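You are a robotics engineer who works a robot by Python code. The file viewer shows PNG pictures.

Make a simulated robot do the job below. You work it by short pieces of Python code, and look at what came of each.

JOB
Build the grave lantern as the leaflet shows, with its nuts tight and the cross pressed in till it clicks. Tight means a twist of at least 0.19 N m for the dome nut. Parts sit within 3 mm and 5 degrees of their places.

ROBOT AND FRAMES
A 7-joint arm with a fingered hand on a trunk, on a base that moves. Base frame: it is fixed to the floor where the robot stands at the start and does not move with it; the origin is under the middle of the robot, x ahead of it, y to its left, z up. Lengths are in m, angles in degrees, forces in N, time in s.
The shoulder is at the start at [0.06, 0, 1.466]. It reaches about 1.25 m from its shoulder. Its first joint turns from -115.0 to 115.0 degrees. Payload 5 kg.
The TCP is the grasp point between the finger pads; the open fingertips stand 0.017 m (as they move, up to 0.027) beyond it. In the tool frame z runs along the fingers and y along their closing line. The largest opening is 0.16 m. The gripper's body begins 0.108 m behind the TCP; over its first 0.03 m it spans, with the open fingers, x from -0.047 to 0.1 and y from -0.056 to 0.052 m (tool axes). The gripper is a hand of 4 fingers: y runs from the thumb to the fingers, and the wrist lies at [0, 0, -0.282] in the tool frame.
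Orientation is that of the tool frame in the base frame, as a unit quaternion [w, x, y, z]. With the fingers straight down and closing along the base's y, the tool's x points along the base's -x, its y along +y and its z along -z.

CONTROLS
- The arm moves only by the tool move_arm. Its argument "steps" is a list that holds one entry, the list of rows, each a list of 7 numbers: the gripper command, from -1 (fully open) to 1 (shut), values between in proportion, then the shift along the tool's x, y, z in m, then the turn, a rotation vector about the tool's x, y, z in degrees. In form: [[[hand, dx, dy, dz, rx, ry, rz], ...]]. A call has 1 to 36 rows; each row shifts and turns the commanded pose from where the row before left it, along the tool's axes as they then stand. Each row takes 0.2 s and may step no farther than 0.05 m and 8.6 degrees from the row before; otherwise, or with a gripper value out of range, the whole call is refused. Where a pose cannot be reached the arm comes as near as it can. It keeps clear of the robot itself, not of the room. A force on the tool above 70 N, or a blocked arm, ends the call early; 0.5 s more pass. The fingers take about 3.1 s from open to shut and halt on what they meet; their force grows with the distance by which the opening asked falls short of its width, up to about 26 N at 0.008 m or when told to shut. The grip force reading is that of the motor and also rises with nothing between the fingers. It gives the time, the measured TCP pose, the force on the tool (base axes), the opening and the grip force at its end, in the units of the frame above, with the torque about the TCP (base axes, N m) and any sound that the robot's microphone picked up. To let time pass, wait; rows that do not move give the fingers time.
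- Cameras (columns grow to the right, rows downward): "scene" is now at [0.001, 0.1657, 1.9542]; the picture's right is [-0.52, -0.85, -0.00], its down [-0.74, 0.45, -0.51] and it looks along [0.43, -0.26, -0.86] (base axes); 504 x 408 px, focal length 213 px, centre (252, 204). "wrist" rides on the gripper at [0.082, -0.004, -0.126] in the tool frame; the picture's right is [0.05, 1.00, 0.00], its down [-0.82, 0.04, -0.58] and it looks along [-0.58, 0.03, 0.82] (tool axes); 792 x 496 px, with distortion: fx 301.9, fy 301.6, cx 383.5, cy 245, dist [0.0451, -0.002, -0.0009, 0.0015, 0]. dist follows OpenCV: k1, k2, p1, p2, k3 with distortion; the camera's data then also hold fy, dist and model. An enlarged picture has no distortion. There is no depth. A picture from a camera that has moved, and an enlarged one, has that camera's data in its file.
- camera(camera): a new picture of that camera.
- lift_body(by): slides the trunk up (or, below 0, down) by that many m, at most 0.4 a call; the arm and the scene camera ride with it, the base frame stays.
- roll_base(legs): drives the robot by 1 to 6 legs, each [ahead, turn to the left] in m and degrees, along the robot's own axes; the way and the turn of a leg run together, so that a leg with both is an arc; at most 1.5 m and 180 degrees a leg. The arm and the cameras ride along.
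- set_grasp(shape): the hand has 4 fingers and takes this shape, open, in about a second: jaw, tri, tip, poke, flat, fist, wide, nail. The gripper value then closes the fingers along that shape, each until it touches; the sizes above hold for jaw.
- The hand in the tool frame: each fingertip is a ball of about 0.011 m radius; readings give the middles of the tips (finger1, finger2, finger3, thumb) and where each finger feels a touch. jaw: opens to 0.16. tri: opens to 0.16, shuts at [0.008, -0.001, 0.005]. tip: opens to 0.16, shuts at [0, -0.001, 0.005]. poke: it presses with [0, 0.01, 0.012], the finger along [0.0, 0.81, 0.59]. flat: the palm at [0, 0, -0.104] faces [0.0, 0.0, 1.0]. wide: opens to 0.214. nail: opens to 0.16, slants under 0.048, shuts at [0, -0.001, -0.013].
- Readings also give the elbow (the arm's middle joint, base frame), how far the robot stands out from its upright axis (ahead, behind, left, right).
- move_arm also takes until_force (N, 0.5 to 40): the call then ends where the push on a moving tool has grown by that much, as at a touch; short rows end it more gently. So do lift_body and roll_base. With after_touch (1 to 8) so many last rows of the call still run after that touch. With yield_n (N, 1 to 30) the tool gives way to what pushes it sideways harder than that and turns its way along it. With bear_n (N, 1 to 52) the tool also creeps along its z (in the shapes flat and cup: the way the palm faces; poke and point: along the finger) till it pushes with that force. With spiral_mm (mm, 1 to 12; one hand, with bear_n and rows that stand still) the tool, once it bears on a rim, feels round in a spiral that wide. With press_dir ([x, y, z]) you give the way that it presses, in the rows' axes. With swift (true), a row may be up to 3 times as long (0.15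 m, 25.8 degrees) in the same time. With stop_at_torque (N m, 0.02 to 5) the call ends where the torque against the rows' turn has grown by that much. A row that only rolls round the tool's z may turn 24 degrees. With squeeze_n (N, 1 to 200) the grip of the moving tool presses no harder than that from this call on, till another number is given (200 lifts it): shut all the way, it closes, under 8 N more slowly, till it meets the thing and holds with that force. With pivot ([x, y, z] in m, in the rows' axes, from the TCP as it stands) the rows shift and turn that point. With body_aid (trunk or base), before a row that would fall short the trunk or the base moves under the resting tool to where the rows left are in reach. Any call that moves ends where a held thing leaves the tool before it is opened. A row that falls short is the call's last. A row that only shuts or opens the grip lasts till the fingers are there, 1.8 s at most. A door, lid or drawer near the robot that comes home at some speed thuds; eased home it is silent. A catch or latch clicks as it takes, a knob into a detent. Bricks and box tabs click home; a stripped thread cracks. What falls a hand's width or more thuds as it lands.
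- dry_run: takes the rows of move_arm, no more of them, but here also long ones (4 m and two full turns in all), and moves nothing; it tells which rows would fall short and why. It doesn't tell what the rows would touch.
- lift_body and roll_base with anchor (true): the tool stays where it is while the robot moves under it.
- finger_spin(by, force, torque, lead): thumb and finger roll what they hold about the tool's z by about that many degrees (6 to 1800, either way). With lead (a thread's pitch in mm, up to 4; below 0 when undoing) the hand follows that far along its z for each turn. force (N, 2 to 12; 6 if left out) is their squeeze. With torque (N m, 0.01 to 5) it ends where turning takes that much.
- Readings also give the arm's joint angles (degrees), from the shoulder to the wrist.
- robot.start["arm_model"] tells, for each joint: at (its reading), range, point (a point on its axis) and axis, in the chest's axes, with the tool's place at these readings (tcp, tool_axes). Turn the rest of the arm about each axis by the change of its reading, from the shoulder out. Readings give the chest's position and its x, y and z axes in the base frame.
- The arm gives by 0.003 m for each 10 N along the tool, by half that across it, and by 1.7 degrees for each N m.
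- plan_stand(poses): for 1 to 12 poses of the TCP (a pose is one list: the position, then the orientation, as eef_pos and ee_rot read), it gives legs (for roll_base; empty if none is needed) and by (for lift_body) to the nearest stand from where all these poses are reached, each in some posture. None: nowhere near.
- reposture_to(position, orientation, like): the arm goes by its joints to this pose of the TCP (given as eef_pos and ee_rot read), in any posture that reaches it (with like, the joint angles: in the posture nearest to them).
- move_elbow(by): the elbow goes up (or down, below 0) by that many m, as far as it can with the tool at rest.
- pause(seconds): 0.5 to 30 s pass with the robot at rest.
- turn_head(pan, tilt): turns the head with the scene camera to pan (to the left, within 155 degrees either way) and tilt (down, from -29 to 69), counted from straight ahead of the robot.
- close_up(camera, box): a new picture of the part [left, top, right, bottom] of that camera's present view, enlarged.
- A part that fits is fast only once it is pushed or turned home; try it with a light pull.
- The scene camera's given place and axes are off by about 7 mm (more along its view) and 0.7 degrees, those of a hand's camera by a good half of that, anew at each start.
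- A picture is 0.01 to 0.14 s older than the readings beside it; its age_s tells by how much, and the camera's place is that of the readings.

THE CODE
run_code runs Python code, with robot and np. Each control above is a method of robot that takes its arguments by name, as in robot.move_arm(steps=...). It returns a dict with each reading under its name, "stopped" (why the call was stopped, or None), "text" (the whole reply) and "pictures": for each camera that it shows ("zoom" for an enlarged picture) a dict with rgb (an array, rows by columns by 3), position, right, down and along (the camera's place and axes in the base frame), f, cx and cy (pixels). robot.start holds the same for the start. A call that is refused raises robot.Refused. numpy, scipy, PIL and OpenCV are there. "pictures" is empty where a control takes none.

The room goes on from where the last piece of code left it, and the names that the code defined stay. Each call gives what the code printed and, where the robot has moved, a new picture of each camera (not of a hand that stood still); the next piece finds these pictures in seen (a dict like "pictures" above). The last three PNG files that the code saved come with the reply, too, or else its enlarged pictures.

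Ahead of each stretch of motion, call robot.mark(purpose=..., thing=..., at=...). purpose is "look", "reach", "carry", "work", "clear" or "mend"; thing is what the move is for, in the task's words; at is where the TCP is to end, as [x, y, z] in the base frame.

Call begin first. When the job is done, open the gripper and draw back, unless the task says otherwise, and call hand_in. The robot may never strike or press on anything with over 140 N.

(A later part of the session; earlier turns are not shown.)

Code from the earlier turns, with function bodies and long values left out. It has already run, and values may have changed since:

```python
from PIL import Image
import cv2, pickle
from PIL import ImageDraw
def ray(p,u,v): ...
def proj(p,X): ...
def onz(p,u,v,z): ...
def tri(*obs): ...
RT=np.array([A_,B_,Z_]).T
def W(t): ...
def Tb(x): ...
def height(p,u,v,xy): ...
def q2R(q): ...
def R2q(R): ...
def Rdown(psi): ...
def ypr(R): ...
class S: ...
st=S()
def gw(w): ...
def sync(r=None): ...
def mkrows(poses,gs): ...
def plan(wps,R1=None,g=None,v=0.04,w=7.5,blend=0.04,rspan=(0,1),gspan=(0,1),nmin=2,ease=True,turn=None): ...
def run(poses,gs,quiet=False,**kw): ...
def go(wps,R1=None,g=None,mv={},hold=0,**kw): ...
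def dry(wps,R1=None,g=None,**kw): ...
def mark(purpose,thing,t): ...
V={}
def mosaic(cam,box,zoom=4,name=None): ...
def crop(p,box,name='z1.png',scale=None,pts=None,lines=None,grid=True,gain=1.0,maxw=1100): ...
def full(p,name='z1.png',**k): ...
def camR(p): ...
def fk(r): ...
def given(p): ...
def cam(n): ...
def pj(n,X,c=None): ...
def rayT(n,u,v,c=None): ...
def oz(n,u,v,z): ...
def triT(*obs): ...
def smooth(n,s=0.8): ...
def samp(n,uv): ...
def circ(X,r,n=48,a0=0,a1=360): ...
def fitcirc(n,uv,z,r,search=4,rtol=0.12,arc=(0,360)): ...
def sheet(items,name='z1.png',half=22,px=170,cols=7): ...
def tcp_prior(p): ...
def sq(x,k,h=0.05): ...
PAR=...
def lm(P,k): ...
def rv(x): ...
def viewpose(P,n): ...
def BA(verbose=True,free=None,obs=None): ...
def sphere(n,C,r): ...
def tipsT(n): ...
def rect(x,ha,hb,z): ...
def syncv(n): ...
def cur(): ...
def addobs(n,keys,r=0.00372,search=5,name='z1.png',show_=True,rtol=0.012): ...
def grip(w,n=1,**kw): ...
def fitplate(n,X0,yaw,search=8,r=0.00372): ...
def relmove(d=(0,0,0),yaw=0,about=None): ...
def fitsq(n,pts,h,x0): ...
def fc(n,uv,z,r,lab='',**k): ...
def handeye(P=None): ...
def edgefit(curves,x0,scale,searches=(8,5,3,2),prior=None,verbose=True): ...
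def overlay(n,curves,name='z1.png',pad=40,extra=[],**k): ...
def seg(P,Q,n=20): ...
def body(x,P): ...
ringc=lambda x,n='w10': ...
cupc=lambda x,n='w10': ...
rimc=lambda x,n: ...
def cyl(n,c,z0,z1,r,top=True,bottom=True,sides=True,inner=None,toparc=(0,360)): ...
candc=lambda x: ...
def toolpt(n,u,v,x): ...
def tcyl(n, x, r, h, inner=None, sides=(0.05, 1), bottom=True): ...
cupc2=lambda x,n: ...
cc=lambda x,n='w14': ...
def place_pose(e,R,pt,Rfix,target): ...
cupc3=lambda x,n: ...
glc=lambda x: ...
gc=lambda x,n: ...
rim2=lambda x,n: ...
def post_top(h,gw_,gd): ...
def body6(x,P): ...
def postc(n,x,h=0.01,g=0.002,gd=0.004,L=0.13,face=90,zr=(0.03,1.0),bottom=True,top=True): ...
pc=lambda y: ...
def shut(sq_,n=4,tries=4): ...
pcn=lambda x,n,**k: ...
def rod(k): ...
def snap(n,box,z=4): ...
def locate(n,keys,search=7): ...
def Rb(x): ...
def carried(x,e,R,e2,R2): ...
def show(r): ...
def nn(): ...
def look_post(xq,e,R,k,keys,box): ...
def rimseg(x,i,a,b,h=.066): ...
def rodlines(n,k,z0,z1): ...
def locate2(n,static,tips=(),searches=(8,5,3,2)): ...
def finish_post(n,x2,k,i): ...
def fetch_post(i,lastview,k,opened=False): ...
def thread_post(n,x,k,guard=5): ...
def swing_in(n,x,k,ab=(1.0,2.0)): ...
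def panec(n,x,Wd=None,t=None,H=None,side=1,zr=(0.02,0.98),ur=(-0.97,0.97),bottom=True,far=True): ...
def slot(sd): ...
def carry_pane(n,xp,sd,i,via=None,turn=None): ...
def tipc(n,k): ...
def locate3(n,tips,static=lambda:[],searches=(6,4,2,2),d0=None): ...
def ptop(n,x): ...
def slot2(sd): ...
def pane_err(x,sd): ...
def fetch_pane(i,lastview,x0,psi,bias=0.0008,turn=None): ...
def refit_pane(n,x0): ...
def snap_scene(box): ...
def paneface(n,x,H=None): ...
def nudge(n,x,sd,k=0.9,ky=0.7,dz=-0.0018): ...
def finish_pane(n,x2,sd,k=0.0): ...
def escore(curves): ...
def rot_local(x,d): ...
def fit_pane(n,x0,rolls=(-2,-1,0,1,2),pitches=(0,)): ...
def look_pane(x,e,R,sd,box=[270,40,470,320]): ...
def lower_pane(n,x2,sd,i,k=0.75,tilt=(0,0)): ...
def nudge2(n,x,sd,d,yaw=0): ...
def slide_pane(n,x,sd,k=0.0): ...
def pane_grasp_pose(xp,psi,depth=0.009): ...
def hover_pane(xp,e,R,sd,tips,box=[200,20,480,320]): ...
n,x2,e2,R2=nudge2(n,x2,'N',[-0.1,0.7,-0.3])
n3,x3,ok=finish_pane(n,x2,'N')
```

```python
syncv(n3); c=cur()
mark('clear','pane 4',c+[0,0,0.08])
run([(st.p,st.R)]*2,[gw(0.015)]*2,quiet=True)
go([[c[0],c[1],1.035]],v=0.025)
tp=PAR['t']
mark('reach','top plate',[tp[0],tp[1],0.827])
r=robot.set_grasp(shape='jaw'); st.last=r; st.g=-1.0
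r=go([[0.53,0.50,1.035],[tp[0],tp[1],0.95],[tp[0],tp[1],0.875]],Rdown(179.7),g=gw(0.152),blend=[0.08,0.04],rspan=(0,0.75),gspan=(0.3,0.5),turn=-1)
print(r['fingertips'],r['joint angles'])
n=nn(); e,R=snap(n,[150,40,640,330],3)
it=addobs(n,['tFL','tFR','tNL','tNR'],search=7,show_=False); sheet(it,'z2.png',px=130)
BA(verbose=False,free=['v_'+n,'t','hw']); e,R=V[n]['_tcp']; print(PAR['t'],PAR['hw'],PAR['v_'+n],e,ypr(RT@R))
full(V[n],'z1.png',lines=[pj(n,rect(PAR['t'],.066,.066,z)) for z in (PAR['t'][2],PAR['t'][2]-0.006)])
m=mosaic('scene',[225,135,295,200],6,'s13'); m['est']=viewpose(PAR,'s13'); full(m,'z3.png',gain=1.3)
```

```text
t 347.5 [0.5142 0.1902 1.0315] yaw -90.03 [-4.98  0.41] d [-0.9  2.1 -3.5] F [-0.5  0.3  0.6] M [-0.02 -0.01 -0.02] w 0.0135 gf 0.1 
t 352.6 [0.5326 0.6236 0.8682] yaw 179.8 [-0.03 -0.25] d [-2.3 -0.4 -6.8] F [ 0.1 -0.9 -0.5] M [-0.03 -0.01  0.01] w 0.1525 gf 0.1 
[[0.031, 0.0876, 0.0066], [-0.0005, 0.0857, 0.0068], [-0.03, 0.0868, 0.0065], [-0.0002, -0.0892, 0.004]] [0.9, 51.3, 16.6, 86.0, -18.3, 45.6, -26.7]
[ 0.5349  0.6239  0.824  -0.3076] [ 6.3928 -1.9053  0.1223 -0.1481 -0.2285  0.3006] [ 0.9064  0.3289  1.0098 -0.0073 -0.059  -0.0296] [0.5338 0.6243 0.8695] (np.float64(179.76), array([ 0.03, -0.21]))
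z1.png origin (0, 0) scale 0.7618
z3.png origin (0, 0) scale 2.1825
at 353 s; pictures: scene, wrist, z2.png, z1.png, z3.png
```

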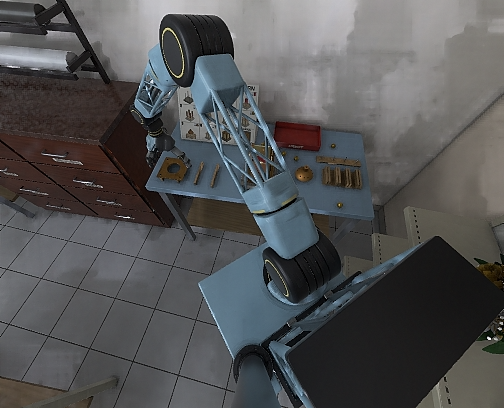

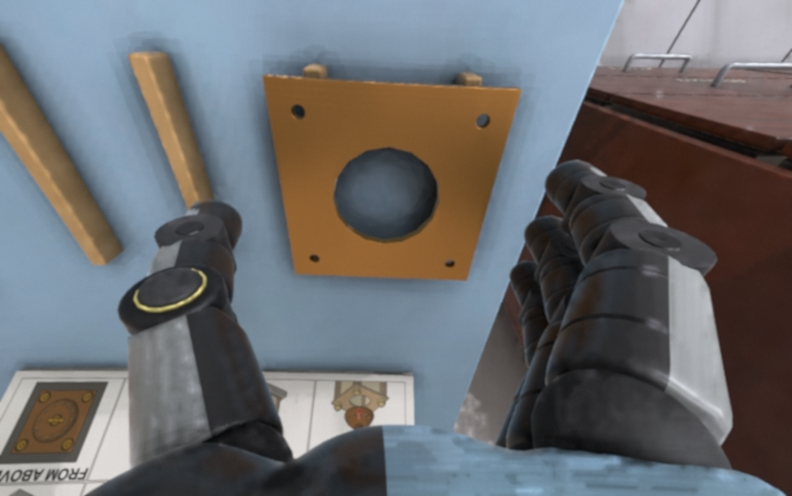

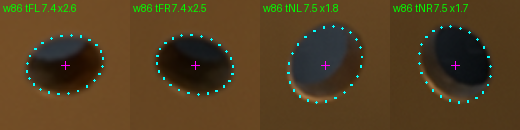

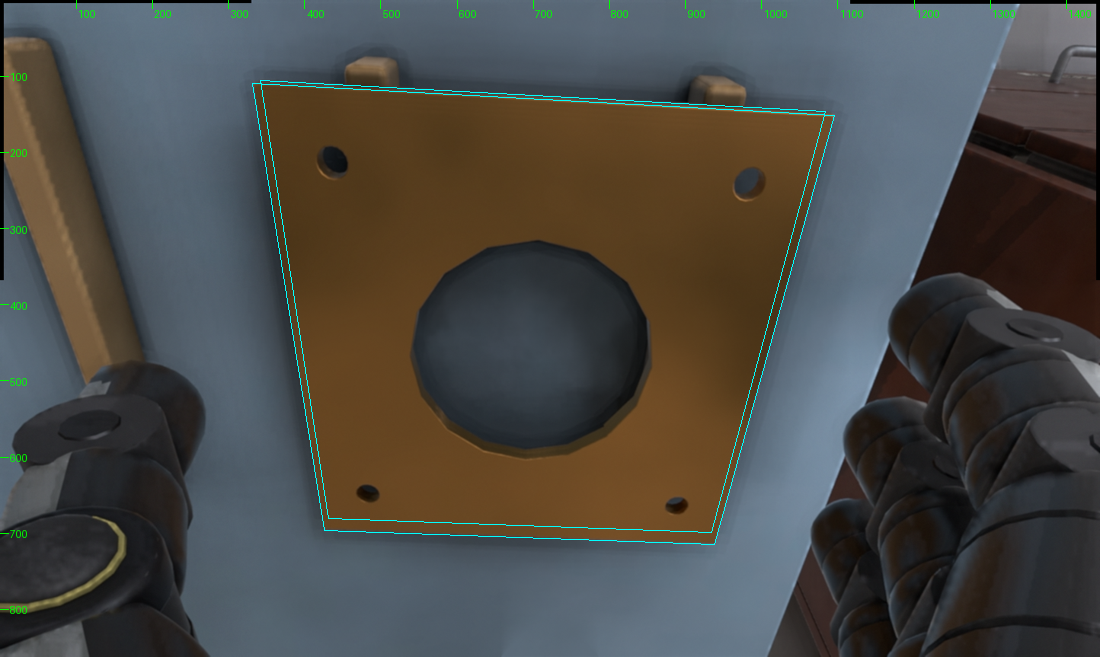

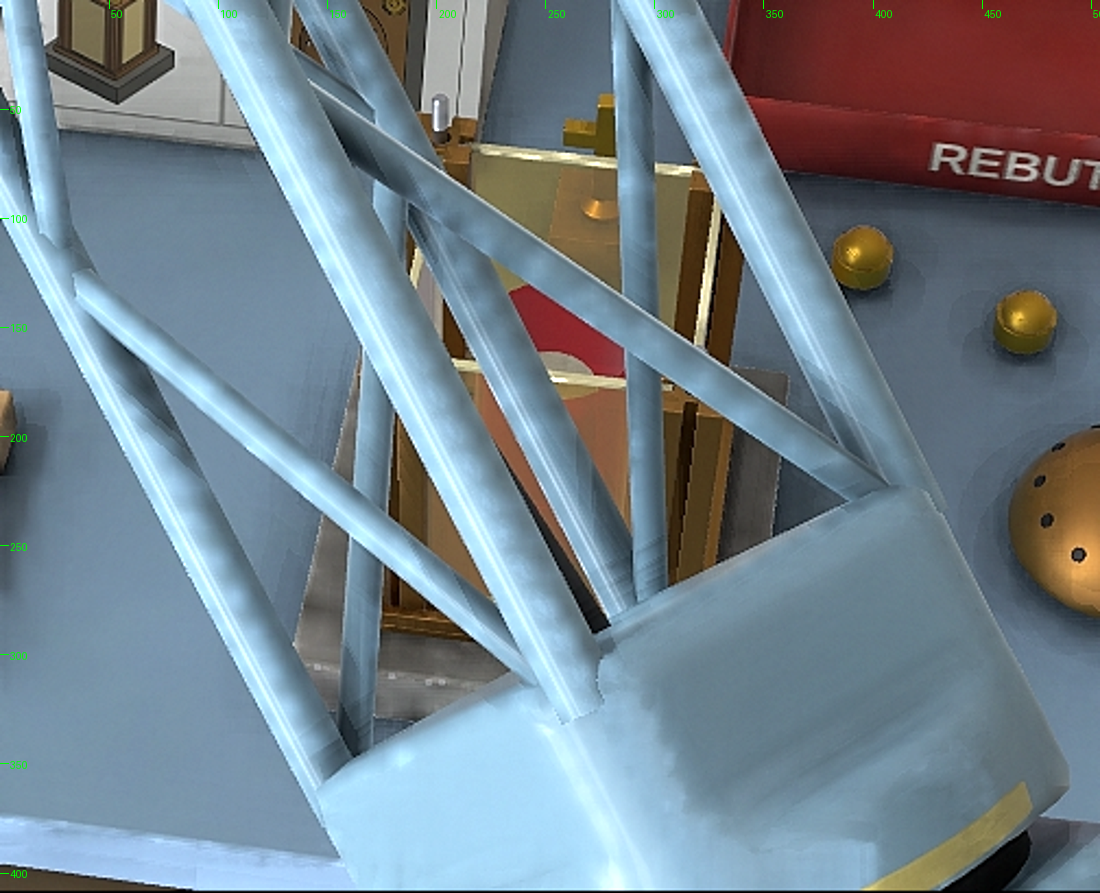

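```python
syncv(n); tp=PAR['t']
tg=np.array([tp[0],tp[1]+0.0005,0.8272])
go([[tg[0],tg[1],0.855],[tg[0],tg[1],0.845]],v=0.012)
r=go([tg],v=0.005,ease=False,mv=dict(until_force=4))
n=nn(); e,R=snap(n,[200,70,600,340],3)
it=addobs(n,['tFL','tFR','tNL','tNR'],search=8,show_=False); sheet(it,'z2.png',px=130)
BA(verbose=False,free=['v_'+n]); e,R=V[n]['_tcp']; print(PAR['v_'+n],e,ypr(RT@R),'plate top in tool',R.T@(tp[:3]-e))
```

```text
t 353.8 [0.5352 0.6235 0.8451] yaw 179.8 [ 0.04 -0.11] d [ 0.3 -1.   0.1] F [ 0.4 -0.7  0.7] M [-0.01 -0.03  0.04] w 0.1525 gf 0.1 
t 355.1 [0.5347 0.6238 0.8286] yaw 179.8 [ 0.04 -0.11] d [-0.2 -0.6  1.4] F [-0.6 -0.7  0.8] M [-0.01  0.02 -0.01] w 0.1525 gf 0.0 
[ 1.2746  0.5122 -0.1624 -0.015   0.0007  0.0046] [0.5364 0.6239 0.8288] (np.float64(179.81), array([ 0.08, -0.1 ])) plate top in tool [0.0015 0.     0.0048]
at 355 s; pictures: scene, wrist, z2.png
```

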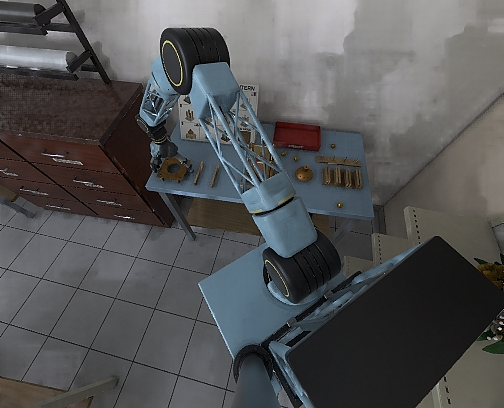

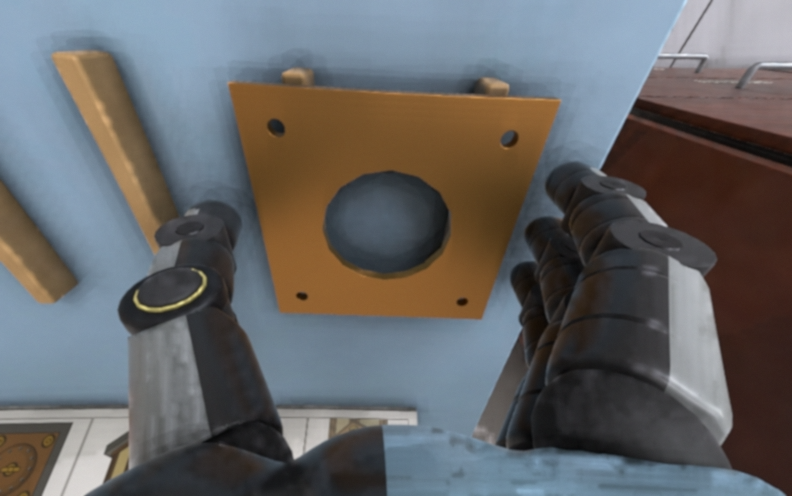

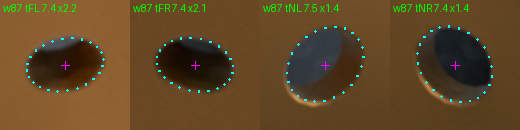

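```python
syncv(n); p1=W(cur()+[-0.0008,0,-0.0026])
r=run([(p1,st.R)]*5,[gw(0.152),gw(0.118),gw(0.118),gw(0.118),gw(0.118)],squeeze_n=200); print(r['fingertips'],r.get('touch'))
```

```text
t 357.4 [0.5344 0.6242 0.8237] yaw 179.8 [ 0.09 -0.58] d [-1.2  0.3 -2.5] F [-1.   0.9 -0.4] M [-0.21 -0.06  0.01] w 0.123 gf 18.8 
[[0.0301, 0.0722, 0.0062], [0.0, 0.0723, 0.0063], [-0.0305, 0.0724, 0.0063], [0.0004, -0.0779, 0.0058]] [[0.03, 0.064, 0.0033], [0.0006, 0.0634, 0.003], [-0.0301, 0.0642, 0.0032], [-0.0007, -0.0681, 0.0013]]
at 357 s; pictures: scene, wrist
```

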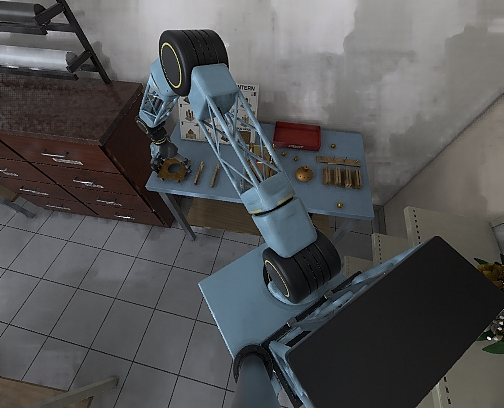

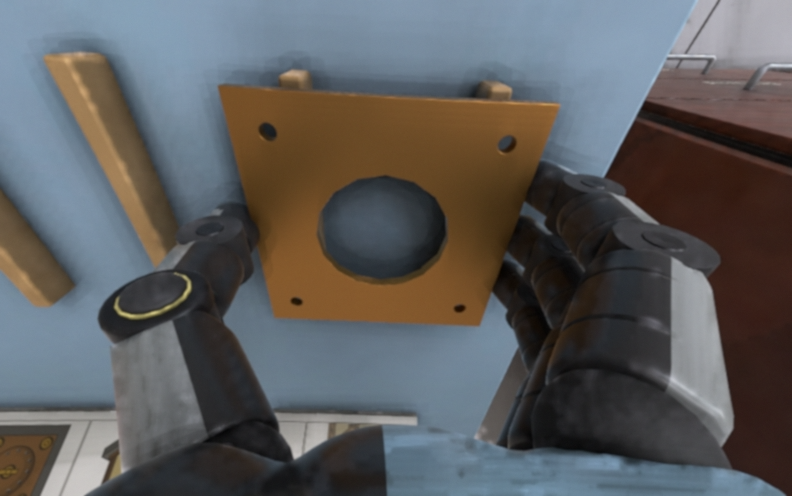

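```python
st.p=W([0.5352,0.6243,0.8240]); st.R=q2R(st.last['ee_rot'])
mark('carry','top plate',[0.589,0.191,1.0])
r=go([cur()+[0,0,0.02]],v=0.007,ease=False); print(r['fingertips'],r.get('touch'))
assert Tb(r['contact_force'])[2]<-3 and r['gripper_force']>12
r=go([[0.5352,0.6243,1.025],[0.589,0.191,1.025],[0.589,0.191,1.003]],Rdown(179.7),blend=[0.08,0.02],v=0.035,rspan=(0.1,0.6)); print(r['fingertips'],r.get('touch'))
n=nn(); e,R=snap(n,[180,0,600,340],4)
(e,R),C=locate3(n,['NL','NR'])
x,it=fitplate(n,e+R@np.array([0.0005,-0.002,-0.0005]),-0.3,search=12); sheet(it,'z2.png',px=130); print('in tool',R.T@(x[:3]-e),PAR['r'])
full(V[n],'z1.png',lines=[pj(n,P) for _,P in C])
```

```text
t 358.6 [0.5349 0.6244 0.8445] yaw 179.8 [ 0.19 -0.18] d [-0.3  0.1  0.5] F [ 0.1  0.8 -7. ] M [-0.02  0.02  0.01] w 0.1228 gf 16.7 
[[0.03, 0.0705, 0.0059], [0.0006, 0.0707, 0.0059], [-0.0298, 0.0713, 0.0065], [-0.0005, -0.0771, 0.0039]] [[0.0299, 0.064, 0.0049], [0.0, 0.0643, 0.0034], [-0.0307, 0.0629, 0.0036], [0.0, -0.068, 0.0012]]
t 363.0 [0.5869 0.1882 1.0026] yaw 179.8 [0. 0.] d [-2.1 -2.8 -0.4] F [ 0.1 -0.  -7.6] M [ 0.05 -0.04  0.  ] w 0.1229 gf 16.2 
[[0.03, 0.0705, 0.0059], [0.0006, 0.0707, 0.0059], [-0.0298, 0.0713, 0.0065], [-0.0005, -0.0771, 0.0039]] [[0.03, 0.0631, 0.004], [0.0005, 0.063, 0.0045], [-0.0301, 0.0634, 0.0045], [0.0001, -0.0693, 0.0013]]
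loc [ 1.1838  0.8376  0.3052  0.0059 -0.0011 -0.1271]
plate [ 0.5887  0.1865  1.0021 -0.3566  1.0428  0.0006] res [ 0.3 -0.2  0.1  0.1 -0.1  0.3 -0.1 -0.3]
in tool [ 0.0005 -0.0033  0.0009] [ 0.5674  0.1887  0.9805 -0.3638]
z1.png origin (0, 0) scale 0.6634
at 363 s; pictures: scene, wrist, z2.png, z1.png
```

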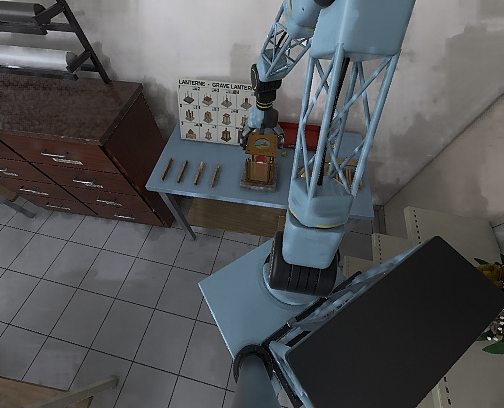

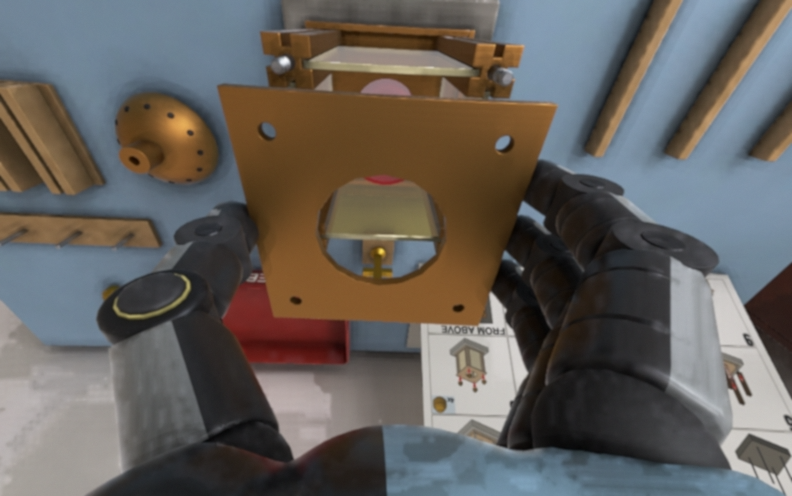

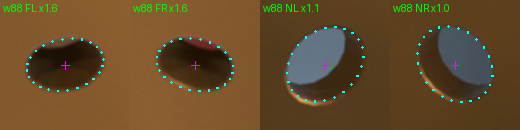

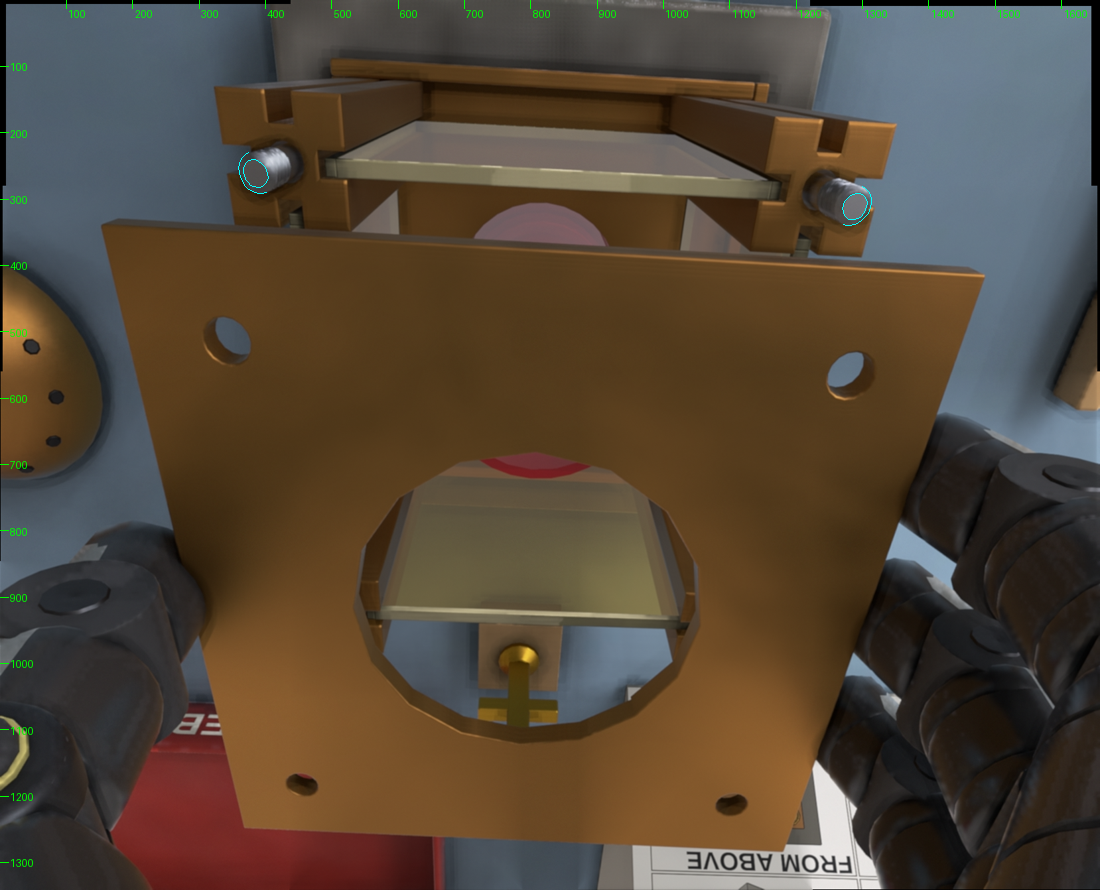

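```python
syncv(n)
p,R1=place_pose(e,R,x[:3],rv([-0.7,0,0]),[PAR['r'][0]+0.0004,PAR['r'][1]-0.0003,0.9905])
mark('carry','top plate',[p[0],p[1],0.9695])
go([p+[0,0,0.006],p],R1,v=0.012,blend=0.005)
r=go([p+[0,0,-0.026]],v=0.002,ease=False,mv=dict(until_force=4))
n=nn(); e,R=snap(n,[200,40,600,340],3)
x,it=fitplate(n,e+R@np.array([0.0005,-0.0033,0.0009]),-0.3,search=5); full(V[n],'z1.png',scale=0.8)
```

```text
t 364.3 [0.5671 0.1919 0.9912] yaw 179.8 [ 0.2  -0.54] d [-1.1  0.3 -0.2] F [-0.4 -0.2 -6.8] M [ 0.04  0.02 -0.03] w 0.1229 gf 16.5 
t 365.8 [0.5654 0.1917 0.9861] yaw 179.8 [ 0.09 -0.58] d [-2.9 -0.  20.7] F [-2.  -0.8 -6.7] M [-0.02 -0.02 -0.02] w 0.1229 gf 16.4 STOP stopped in row 5: the force on the tool changed by as much as was aske
plate [ 0.5669  0.1891  0.9854 -0.3455  0.6137 -0.0562] res [ 0.3 -0.1 -0.2 -0.  -0.1  0.1  0.  -0. ]
z1.png origin (0, 0) scale 0.8
at 366 s; pictures: scene, wrist, z1.png
```

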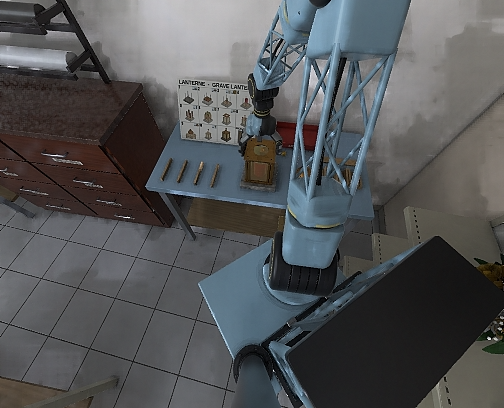

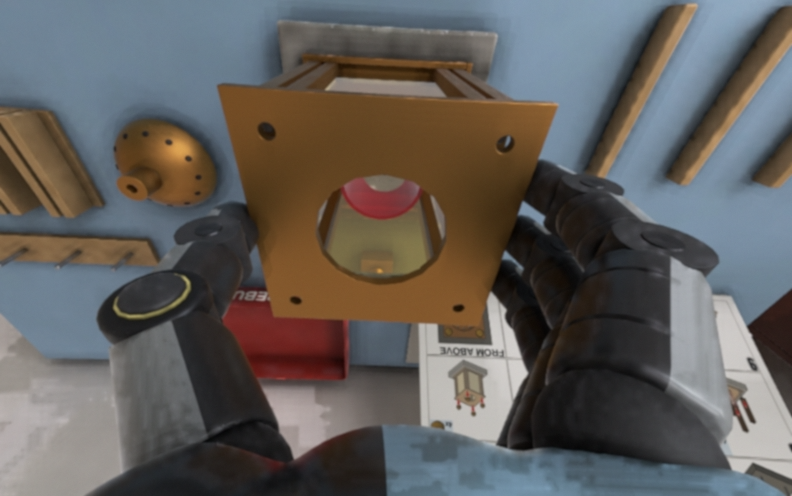

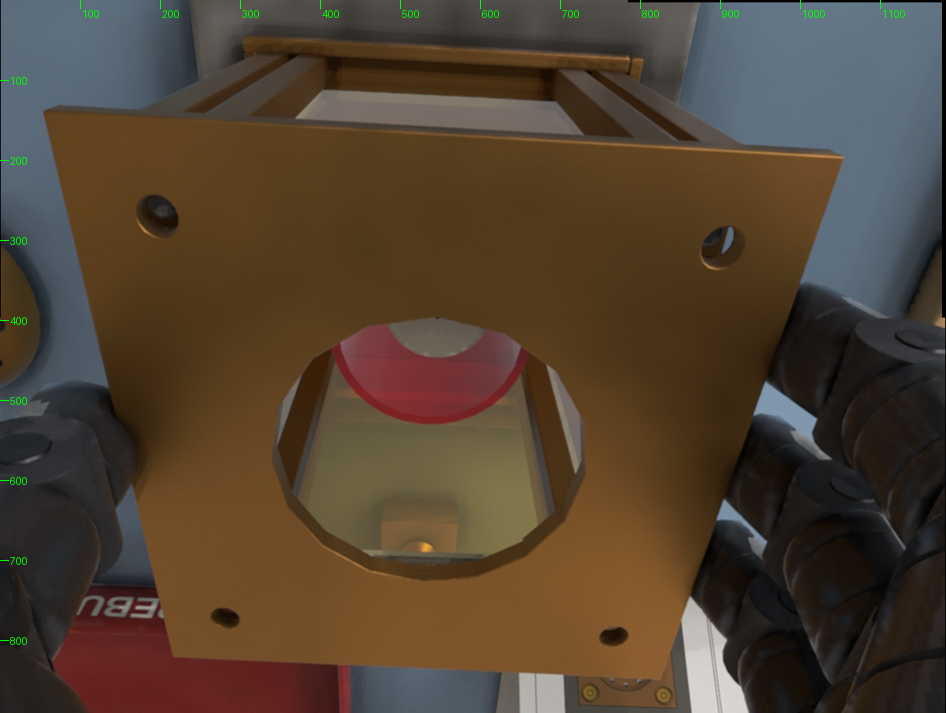

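```python
syncv(n); p=cur()+[-0.0007,-0.0005,0]
r=go([p+[0,0,-0.001],p+[0,0,-0.021]],v=0.002,ease=False,blend=0.0005,mv=dict(until_force=7)); print(r['fingertips'],r.get('touch'))
n=nn(); e,R=snap(n,[200,40,600,340],3); print(e)
full(V[n],'z1.png',scale=0.8,lines=[pj(n,rect(PAR['r'],.066,.066,0.9685))])
```

```text
t 368.9 [0.566  0.1911 0.9673] yaw 179.8 [ 0.25 -1.01] d [-0.9 -0.7  2.1] F [ 0.6 -0.8 -5. ] M [-0.15  0.02  0.02] w 0.1229 gf 16.3 STOP stopped in row 11: the force on the tool changed by as much as was ask
[[0.03, 0.0705, 0.0059], [0.0006, 0.0707, 0.0059], [-0.0298, 0.0713, 0.0065], [-0.0005, -0.0771, 0.0039]] [[0.0296, 0.0628, 0.004], [-0.0004, 0.0631, 0.0043], [-0.0299, 0.0633, 0.0038], [-0.0003, -0.0686, 0.0025]]
[0.5674 0.1903 0.9682]
z1.png origin (0, 0) scale 0.8
at 369 s; pictures: scene, wrist, z1.png
```

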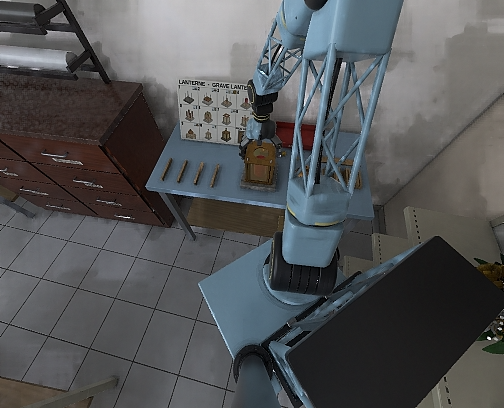

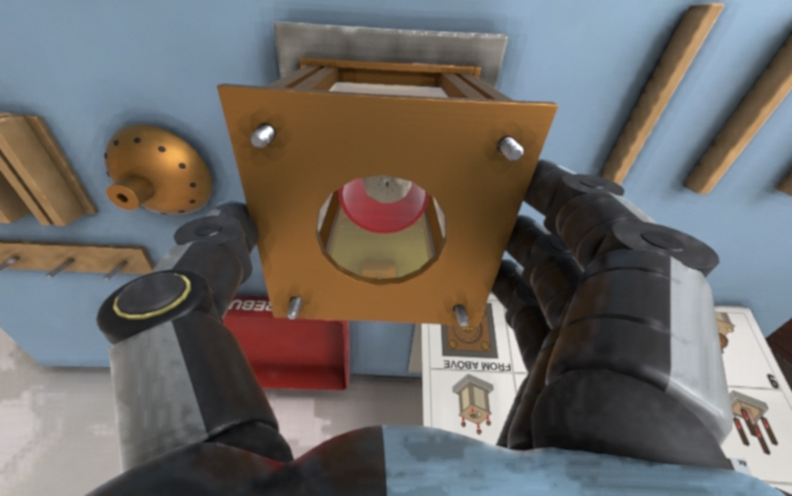

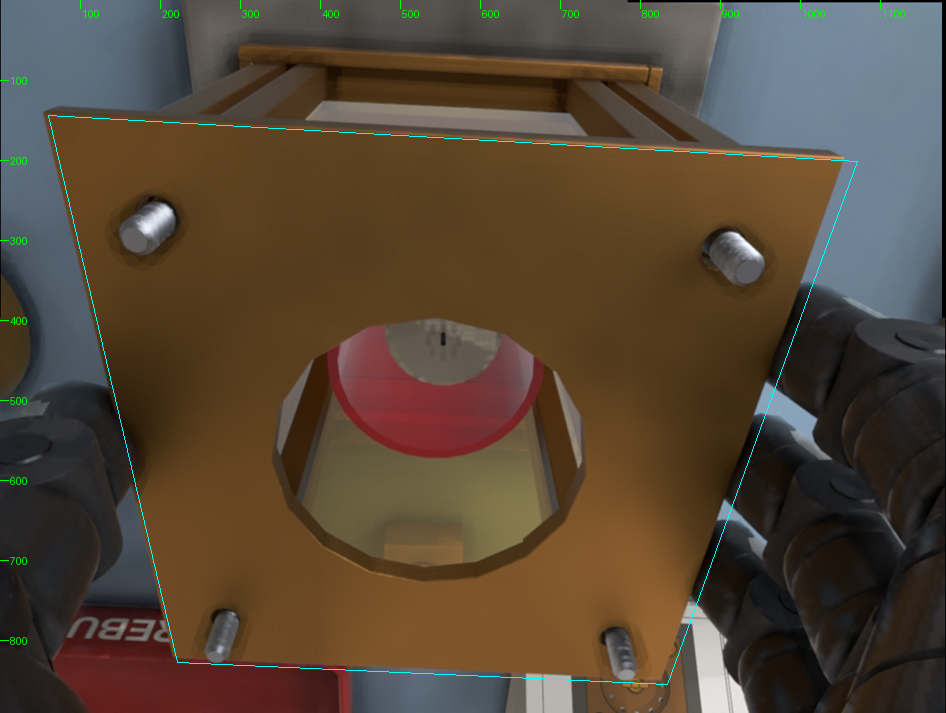

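```python
syncv(n); c=cur()
mark('clear','top plate',c+[0,0,0.065])
run([(st.p,st.R)]*2,[gw(0.152)]*2,quiet=True)
r=go([[c[0],c[1],1.035]],Rdown(179.7),v=0.025)
n=nn(); e,R=snap(n,[60,20,560,330],4); nTop=n
(e,R),C=locate3(n,['NL','NR','FL','FR'])
TP=edgefit(lambda x:[(n,rimseg(x,2,.05,.95)),(n,rimseg(x,1,.4,.95)),(n,rimseg(x,3,.05,.6)),(n,rimseg(x,0,.3,.7))]+[(n,circ(x[:3],x[4]))],[.5674,.1887,.9685,-.3,.0347],[1e-3]*3+[1,1e-3],searches=(8,5,3,2))
full(V[n],'z1.png',lines=[pj(n,P) for _,P in C]+[pj(n,rect(TP,.066,.066,TP[2])),pj(n,circ(TP[:3],TP[4]))],maxw=1300)
crop(V['w24'],[420,740,560,920],'z2.png',scale=4,gain=1.2,pts=[pj('w24',oz('w24',494,905,0.9805)-[0,0,0.001*k])[0] for k in range(0,19,2)])
crop(V['w9'],[0,220,240,460],'z3.png',scale=3,gain=1.2)
```

```text
t 371.8 [0.567  0.1916 1.0363] yaw 179.8 [0.17 0.55] d [-0.4  1.3  1.3] F [-0.3  0.   0. ] M [-0.01  0.   -0.04] w 0.1513 gf 0.0 
loc [ 0.7898  0.4188  0.3427  0.0081  0.1342 -0.1466]
fit [ 0.5676  0.1882  0.9675 -0.4726  0.0337] med res 0.23 sd [0.     0.     0.0001 0.0326 0.0001]
z1.png origin (0, 0) scale 0.6633
z2.png origin (420, 740) scale 4
z3.png origin (0, 220) scale 3
at 372 s; pictures: scene, wrist, z1.png, z2.png, z3.png
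```

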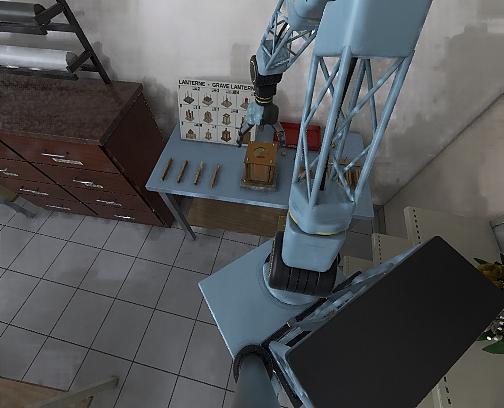

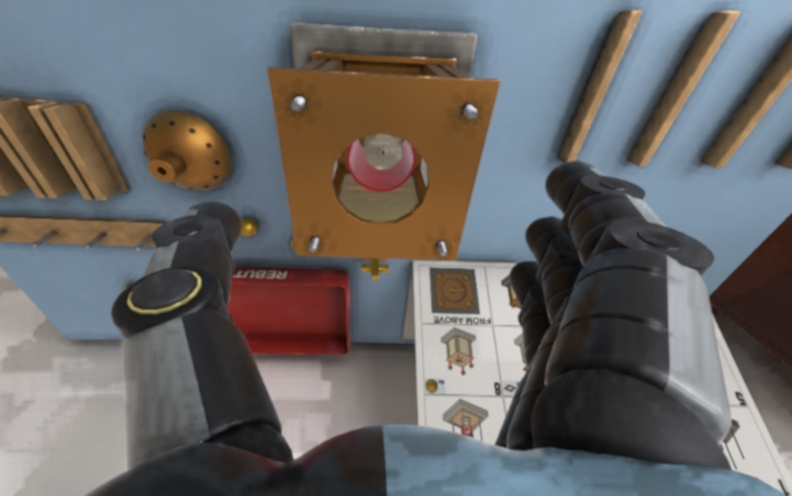

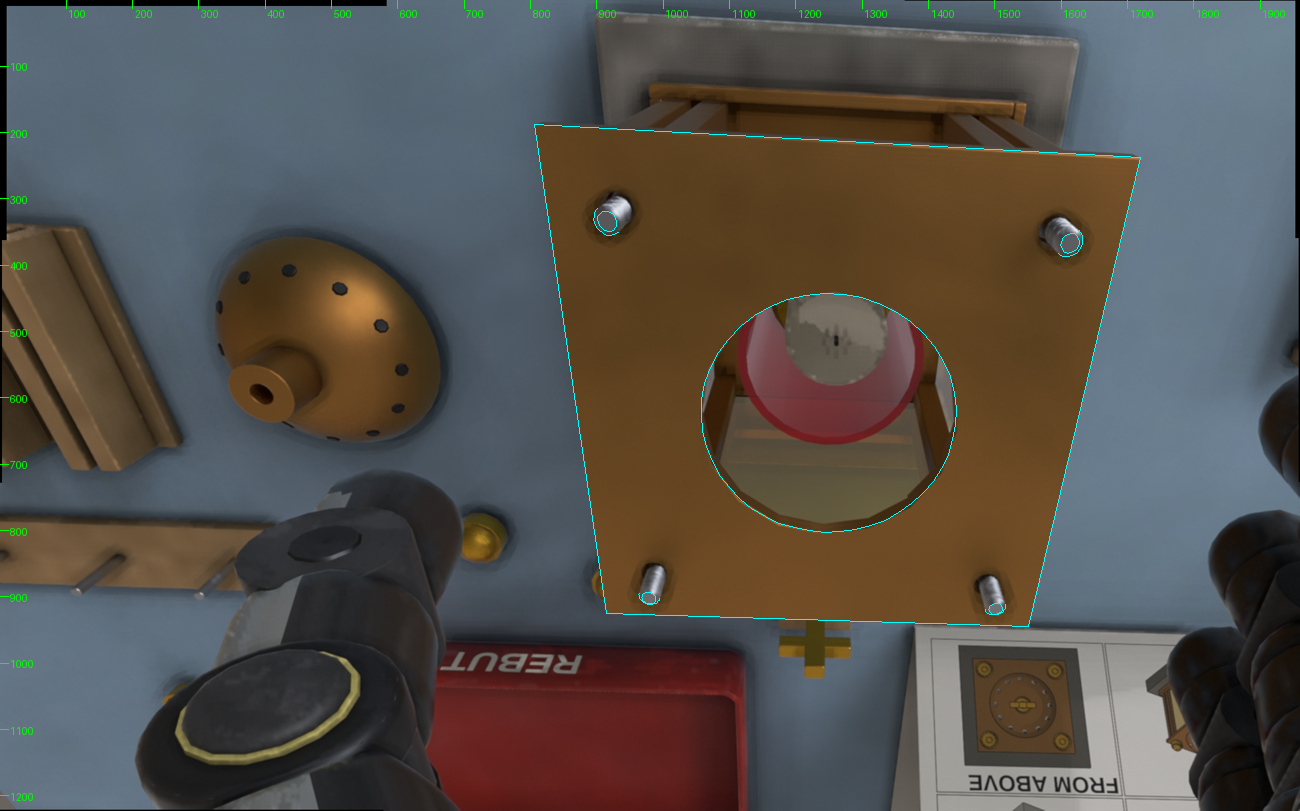

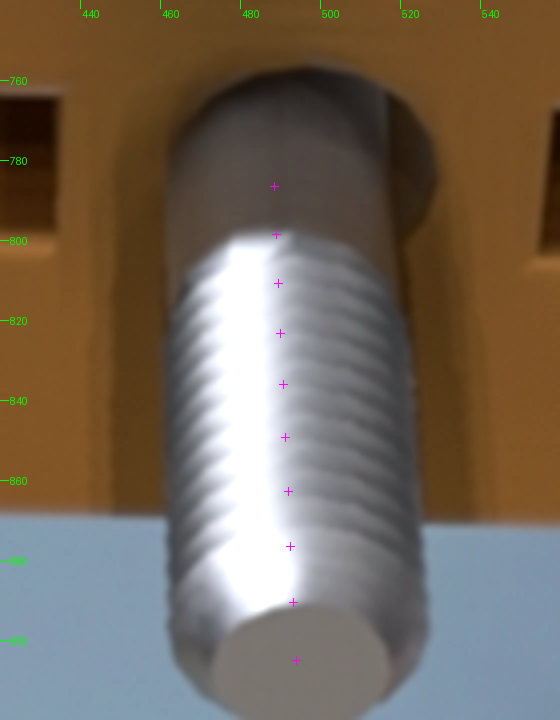

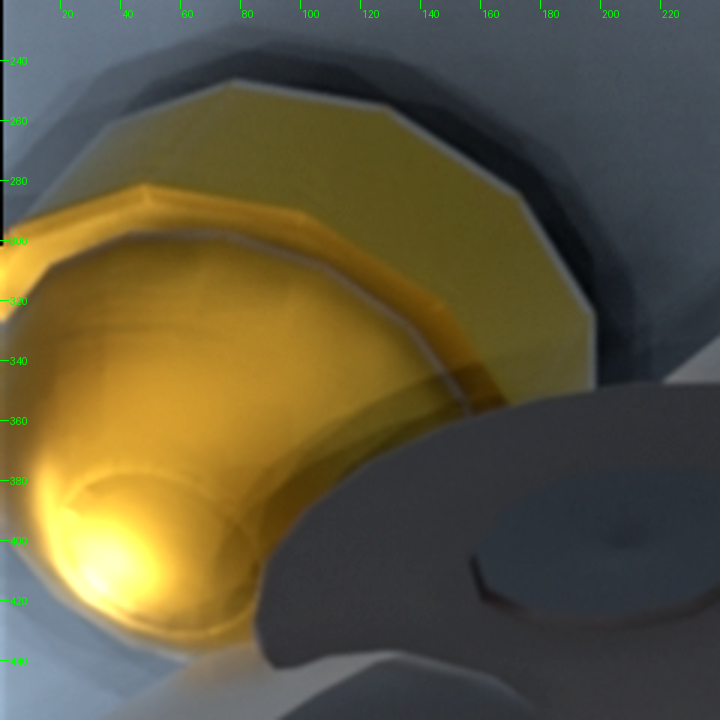

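```python
syncv(nTop)
r=robot.camera(camera='scene'); Image.fromarray(r['pictures']['scene']['rgb'].astype(np.uint8)).resize((1008,816),Image.BICUBIC).save('z1.png')
r=robot.camera(camera='wrist'); Image.fromarray(r['pictures']['wrist']['rgb'].astype(np.uint8)).save('z2.png')
full(V['w1leaf'],'z3.png')
```

```text
z3.png origin (0, 0) scale 0.7719
at 372 s; pictures: z1.png, z2.png, z3.png
```

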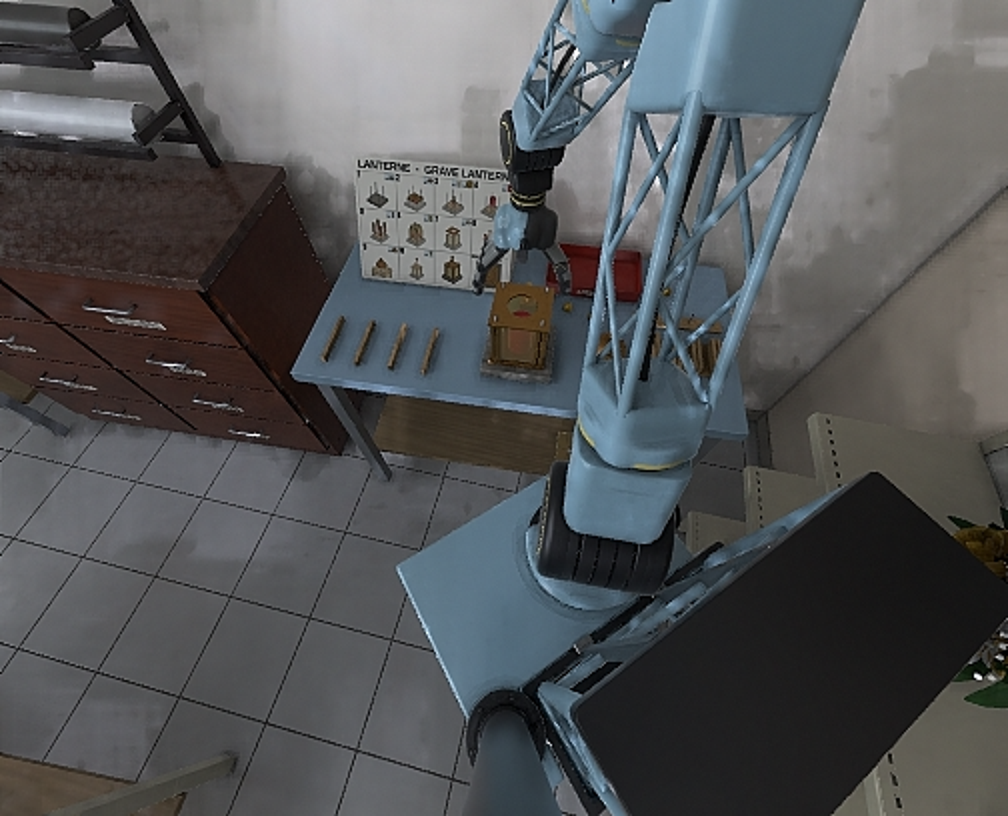

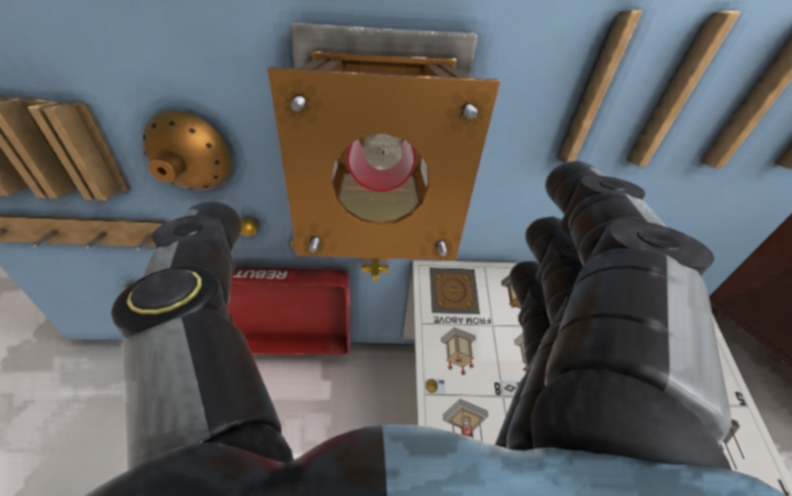

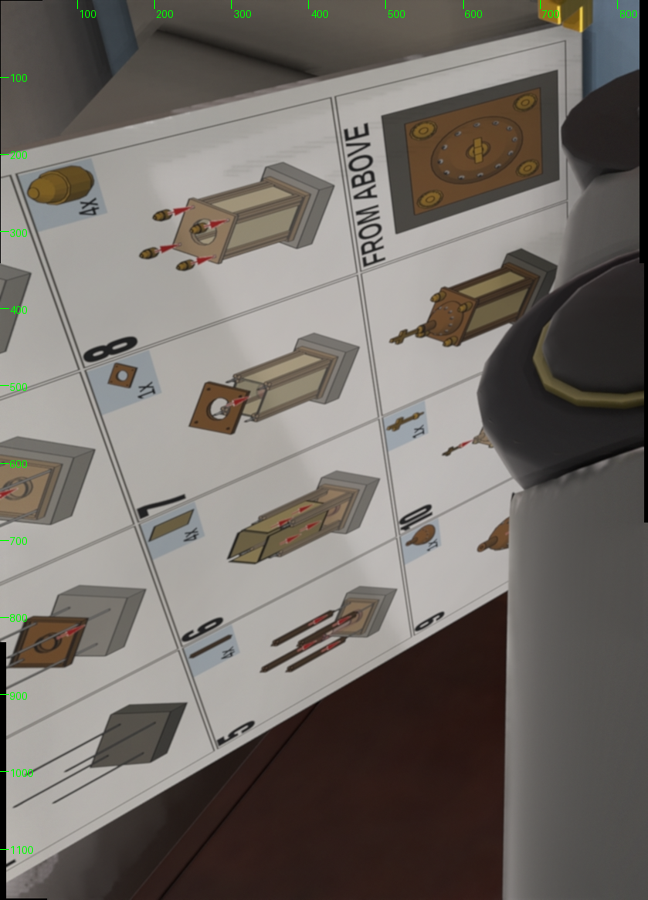

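```python
ZT=0.7998
NUT={1:np.array([0.738,0.082]),2:np.array([0.712,0.015]),3:np.array([0.832,-0.19]),4:np.array([0.462,-0.20])}
vis={k:[] for k in NUT}
for nm,p in V.items():
    if 'est' not in p: continue
    o,Rc=cam(nm)
    for k,c in NUT.items():
        X=np.r_[c,ZT+0.01]; q=(X-o)@Rc
        if q[2]<0.05: continue
        uv=pj(nm,X)[0]; H,Wd=p['rgb'].shape[:2]
        s=p['f']/q[2]*0.001
        if 15*s<uv[0]<Wd-15*s and 15*s<uv[1]<H-15*s: vis[k].append((round(s,2),nm))
for k in vis: print(k,sorted(vis[k],reverse=True)[:14])
def tile(nm,X,half=0.025,px=260,lines=None):
    o,Rc=cam(nm); q=(np.array(X)-o)@Rc; uv=pj(nm,X)[0]; h=V[nm]['f']/q[2]*half; s=px/(2*h)
    M=np.array([[s,0,-(uv[0]-h)*s+.5*s-.5],[0,s,-(uv[1]-h)*s+.5*s-.5]])
    t=Image.fromarray(cv2.warpAffine(np.asarray(V[nm]['rgb']).astype(np.uint8),M,(px,px),flags=cv2.INTER_CUBIC)); d=ImageDraw.Draw(t)
    for L in (lines or []):
        d.line([((u-uv[0]+h)*s,(v-uv[1]+h)*s) for u,v in L],fill=(0,255,255),width=1)
    d.text((3,2),nm,fill=(0,255,0)); return t
def tiles(ts,name,cols=5):
    px=ts[0].size[0]; rows=int(np.ceil(len(ts)/cols)); im=Image.new('RGB',(min(cols,len(ts))*px,rows*px))
    for i,t in enumerate(ts): im.paste(t,((i%cols)*px,(i//cols)*px))
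    im.save(name)
ts=[]
for k in NUT:
    L=sorted(vis[k],reverse=True)[:7]
    ts+=[tile(nm,np.r_[NUT[k],ZT+0.01],px=180) for s,nm in L]+[Image.new('RGB',(180,180))]*(7-len(L))
tiles(ts,'z1.png',7)
```

```text
1 [(np.float64(4.87), 'w13'), (np.float64(3.49), 'w42'), (np.float64(3.04), 'w88'), (np.float64(2.97), 'w34'), (np.float64(2.84), 'w44'), (np.float64(2.8), 'w43'), (np.float64(2.77), 'w91'), (np.float64(2.72), 'w41'), (np.float64(2.7), 'w23'), (np.float64(2.69), 'w1'), (np.float64(2.68), 'w63'), (np.float64(2.68), 'w62'), (np.float64(2.66), 'w61'), (np.float64(2.65), 'w68')]
2 [(np.float64(4.33), 'w46'), (np.float64(4.25), 'w45'), (np.float64(3.21), 'w42'), (np.float64(3.17), 'w88'), (np.float64(3.14), 'w69'), (np.float64(2.88), 'w91'), (np.float64(2.88), 'w1'), (np.float64(2.61), 'w44'), (np.float64(2.57), 'w43'), (np.float64(2.54), 'w72'), (np.float64(2.51), 'w41'), (np.float64(2.49), 'w23'), (np.float64(2.48), 'w63'), (np.float64(2.48), 'w62')]
3 [(np.float64(4.73), 'w8'), (np.float64(3.52), 'w21'), (np.float64(2.51), 'w91'), (np.float64(1.96), 'w62'), (np.float64(1.88), 'w60'), (np.float64(1.08), 's3r'), (np.float64(1.07), 'w0a'), (np.float64(0.89), 'sC'), (np.float64(0.15), 'sS')]
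4 [(np.float64(3.58), 'w59'), (np.float64(3.35), 'w58'), (np.float64(3.24), 'w52'), (np.float64(3.24), 'w5'), (np.float64(2.82), 'w2'), (np.float64(2.57), 'w8'), (np.float64(1.4), 'w0a'), (np.float64(1.28), 's3r'), (np.float64(0.17), 'sS')]
at 372 s; pictures: z1.png
```

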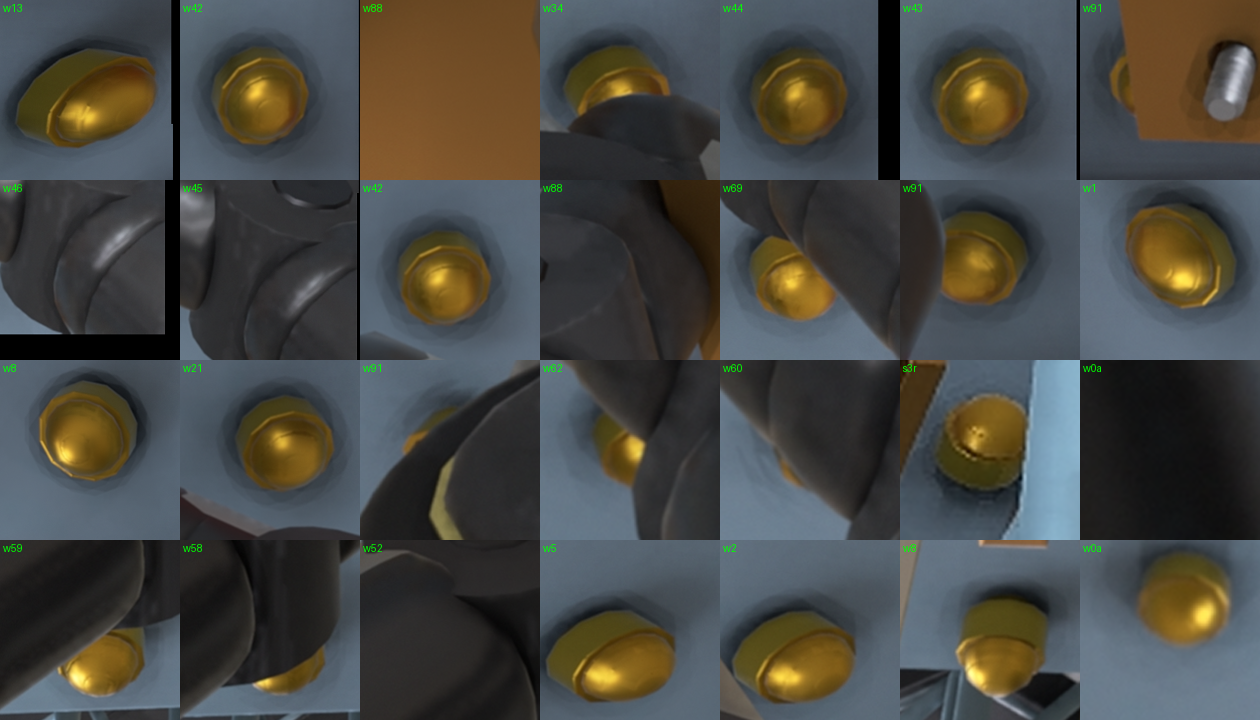

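```python
NV={1:['w13','w42','w44','w43'],2:['w42','w1'],3:['w8','w21'],4:['w5','w2','w8']}
def nutc(nm,c,z0,r,h):
    o,_=cam(nm); az=np.degrees(np.arctan2(o[1]-c[1],o[0]-c[0]))
    el=np.degrees(np.arctan2(o[2]-z0,np.hypot(o[0]-c[0],o[1]-c[1])))
    arc=(0,360) if el>68 else (az-115,az+115)
    out=[(nm,circ([c[0],c[1],z0+h],r,40,*arc))]
    if el<82: out.append((nm,circ([c[0],c[1],z0],r,24,az-75,az+75)))
    return out
NF={}
for k in NUT:
    f=lambda x,k=k: sum([nutc(nm,x[:2],ZT,x[2],x[3]) for nm in NV[k]],[])
    best=max((escore(f([NUT[k][0]+da,NUT[k][1]+db,0.0125,h])),da,db,h) for da in np.arange(-.004,.0041,.0007) for db in np.arange(-.004,.0041,.0007) for h in (0.011,0.013,0.015))
    x=edgefit(f,[NUT[k][0]+best[1],NUT[k][1]+best[2],0.0125,best[3]],[.001]*4,searches=(4,3,2))
    NF[k]=x
ts=[]
for k in NUT:
    for nm in NV[k]:
        x=NF[k]; ts.append(tile(nm,np.r_[x[:2],ZT+0.01],px=300,lines=[pj(m,P) for m,P in nutc(nm,x[:2],ZT,x[2],x[3])]))
tiles(ts,'z1.png',4)
```

```text
fit [0.7368 0.0783 0.0123 0.009 ] med res 0.23 sd [0.0001 0.0001 0.     0.0002]
fit [0.7111 0.0115 0.0121 0.0119] med res 0.44 sd [0.0001 0.0001 0.0001 0.0002]
fit [ 0.8357 -0.1884  0.0122  0.0136] med res 0.36 sd [0.0001 0.0001 0.0001 0.0002]
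fit [ 0.4574 -0.2016  0.0121  0.0156] med res 0.27 sd [0.0001 0.0001 0.0001 0.0001]
at 372 s; pictures: z1.png
```

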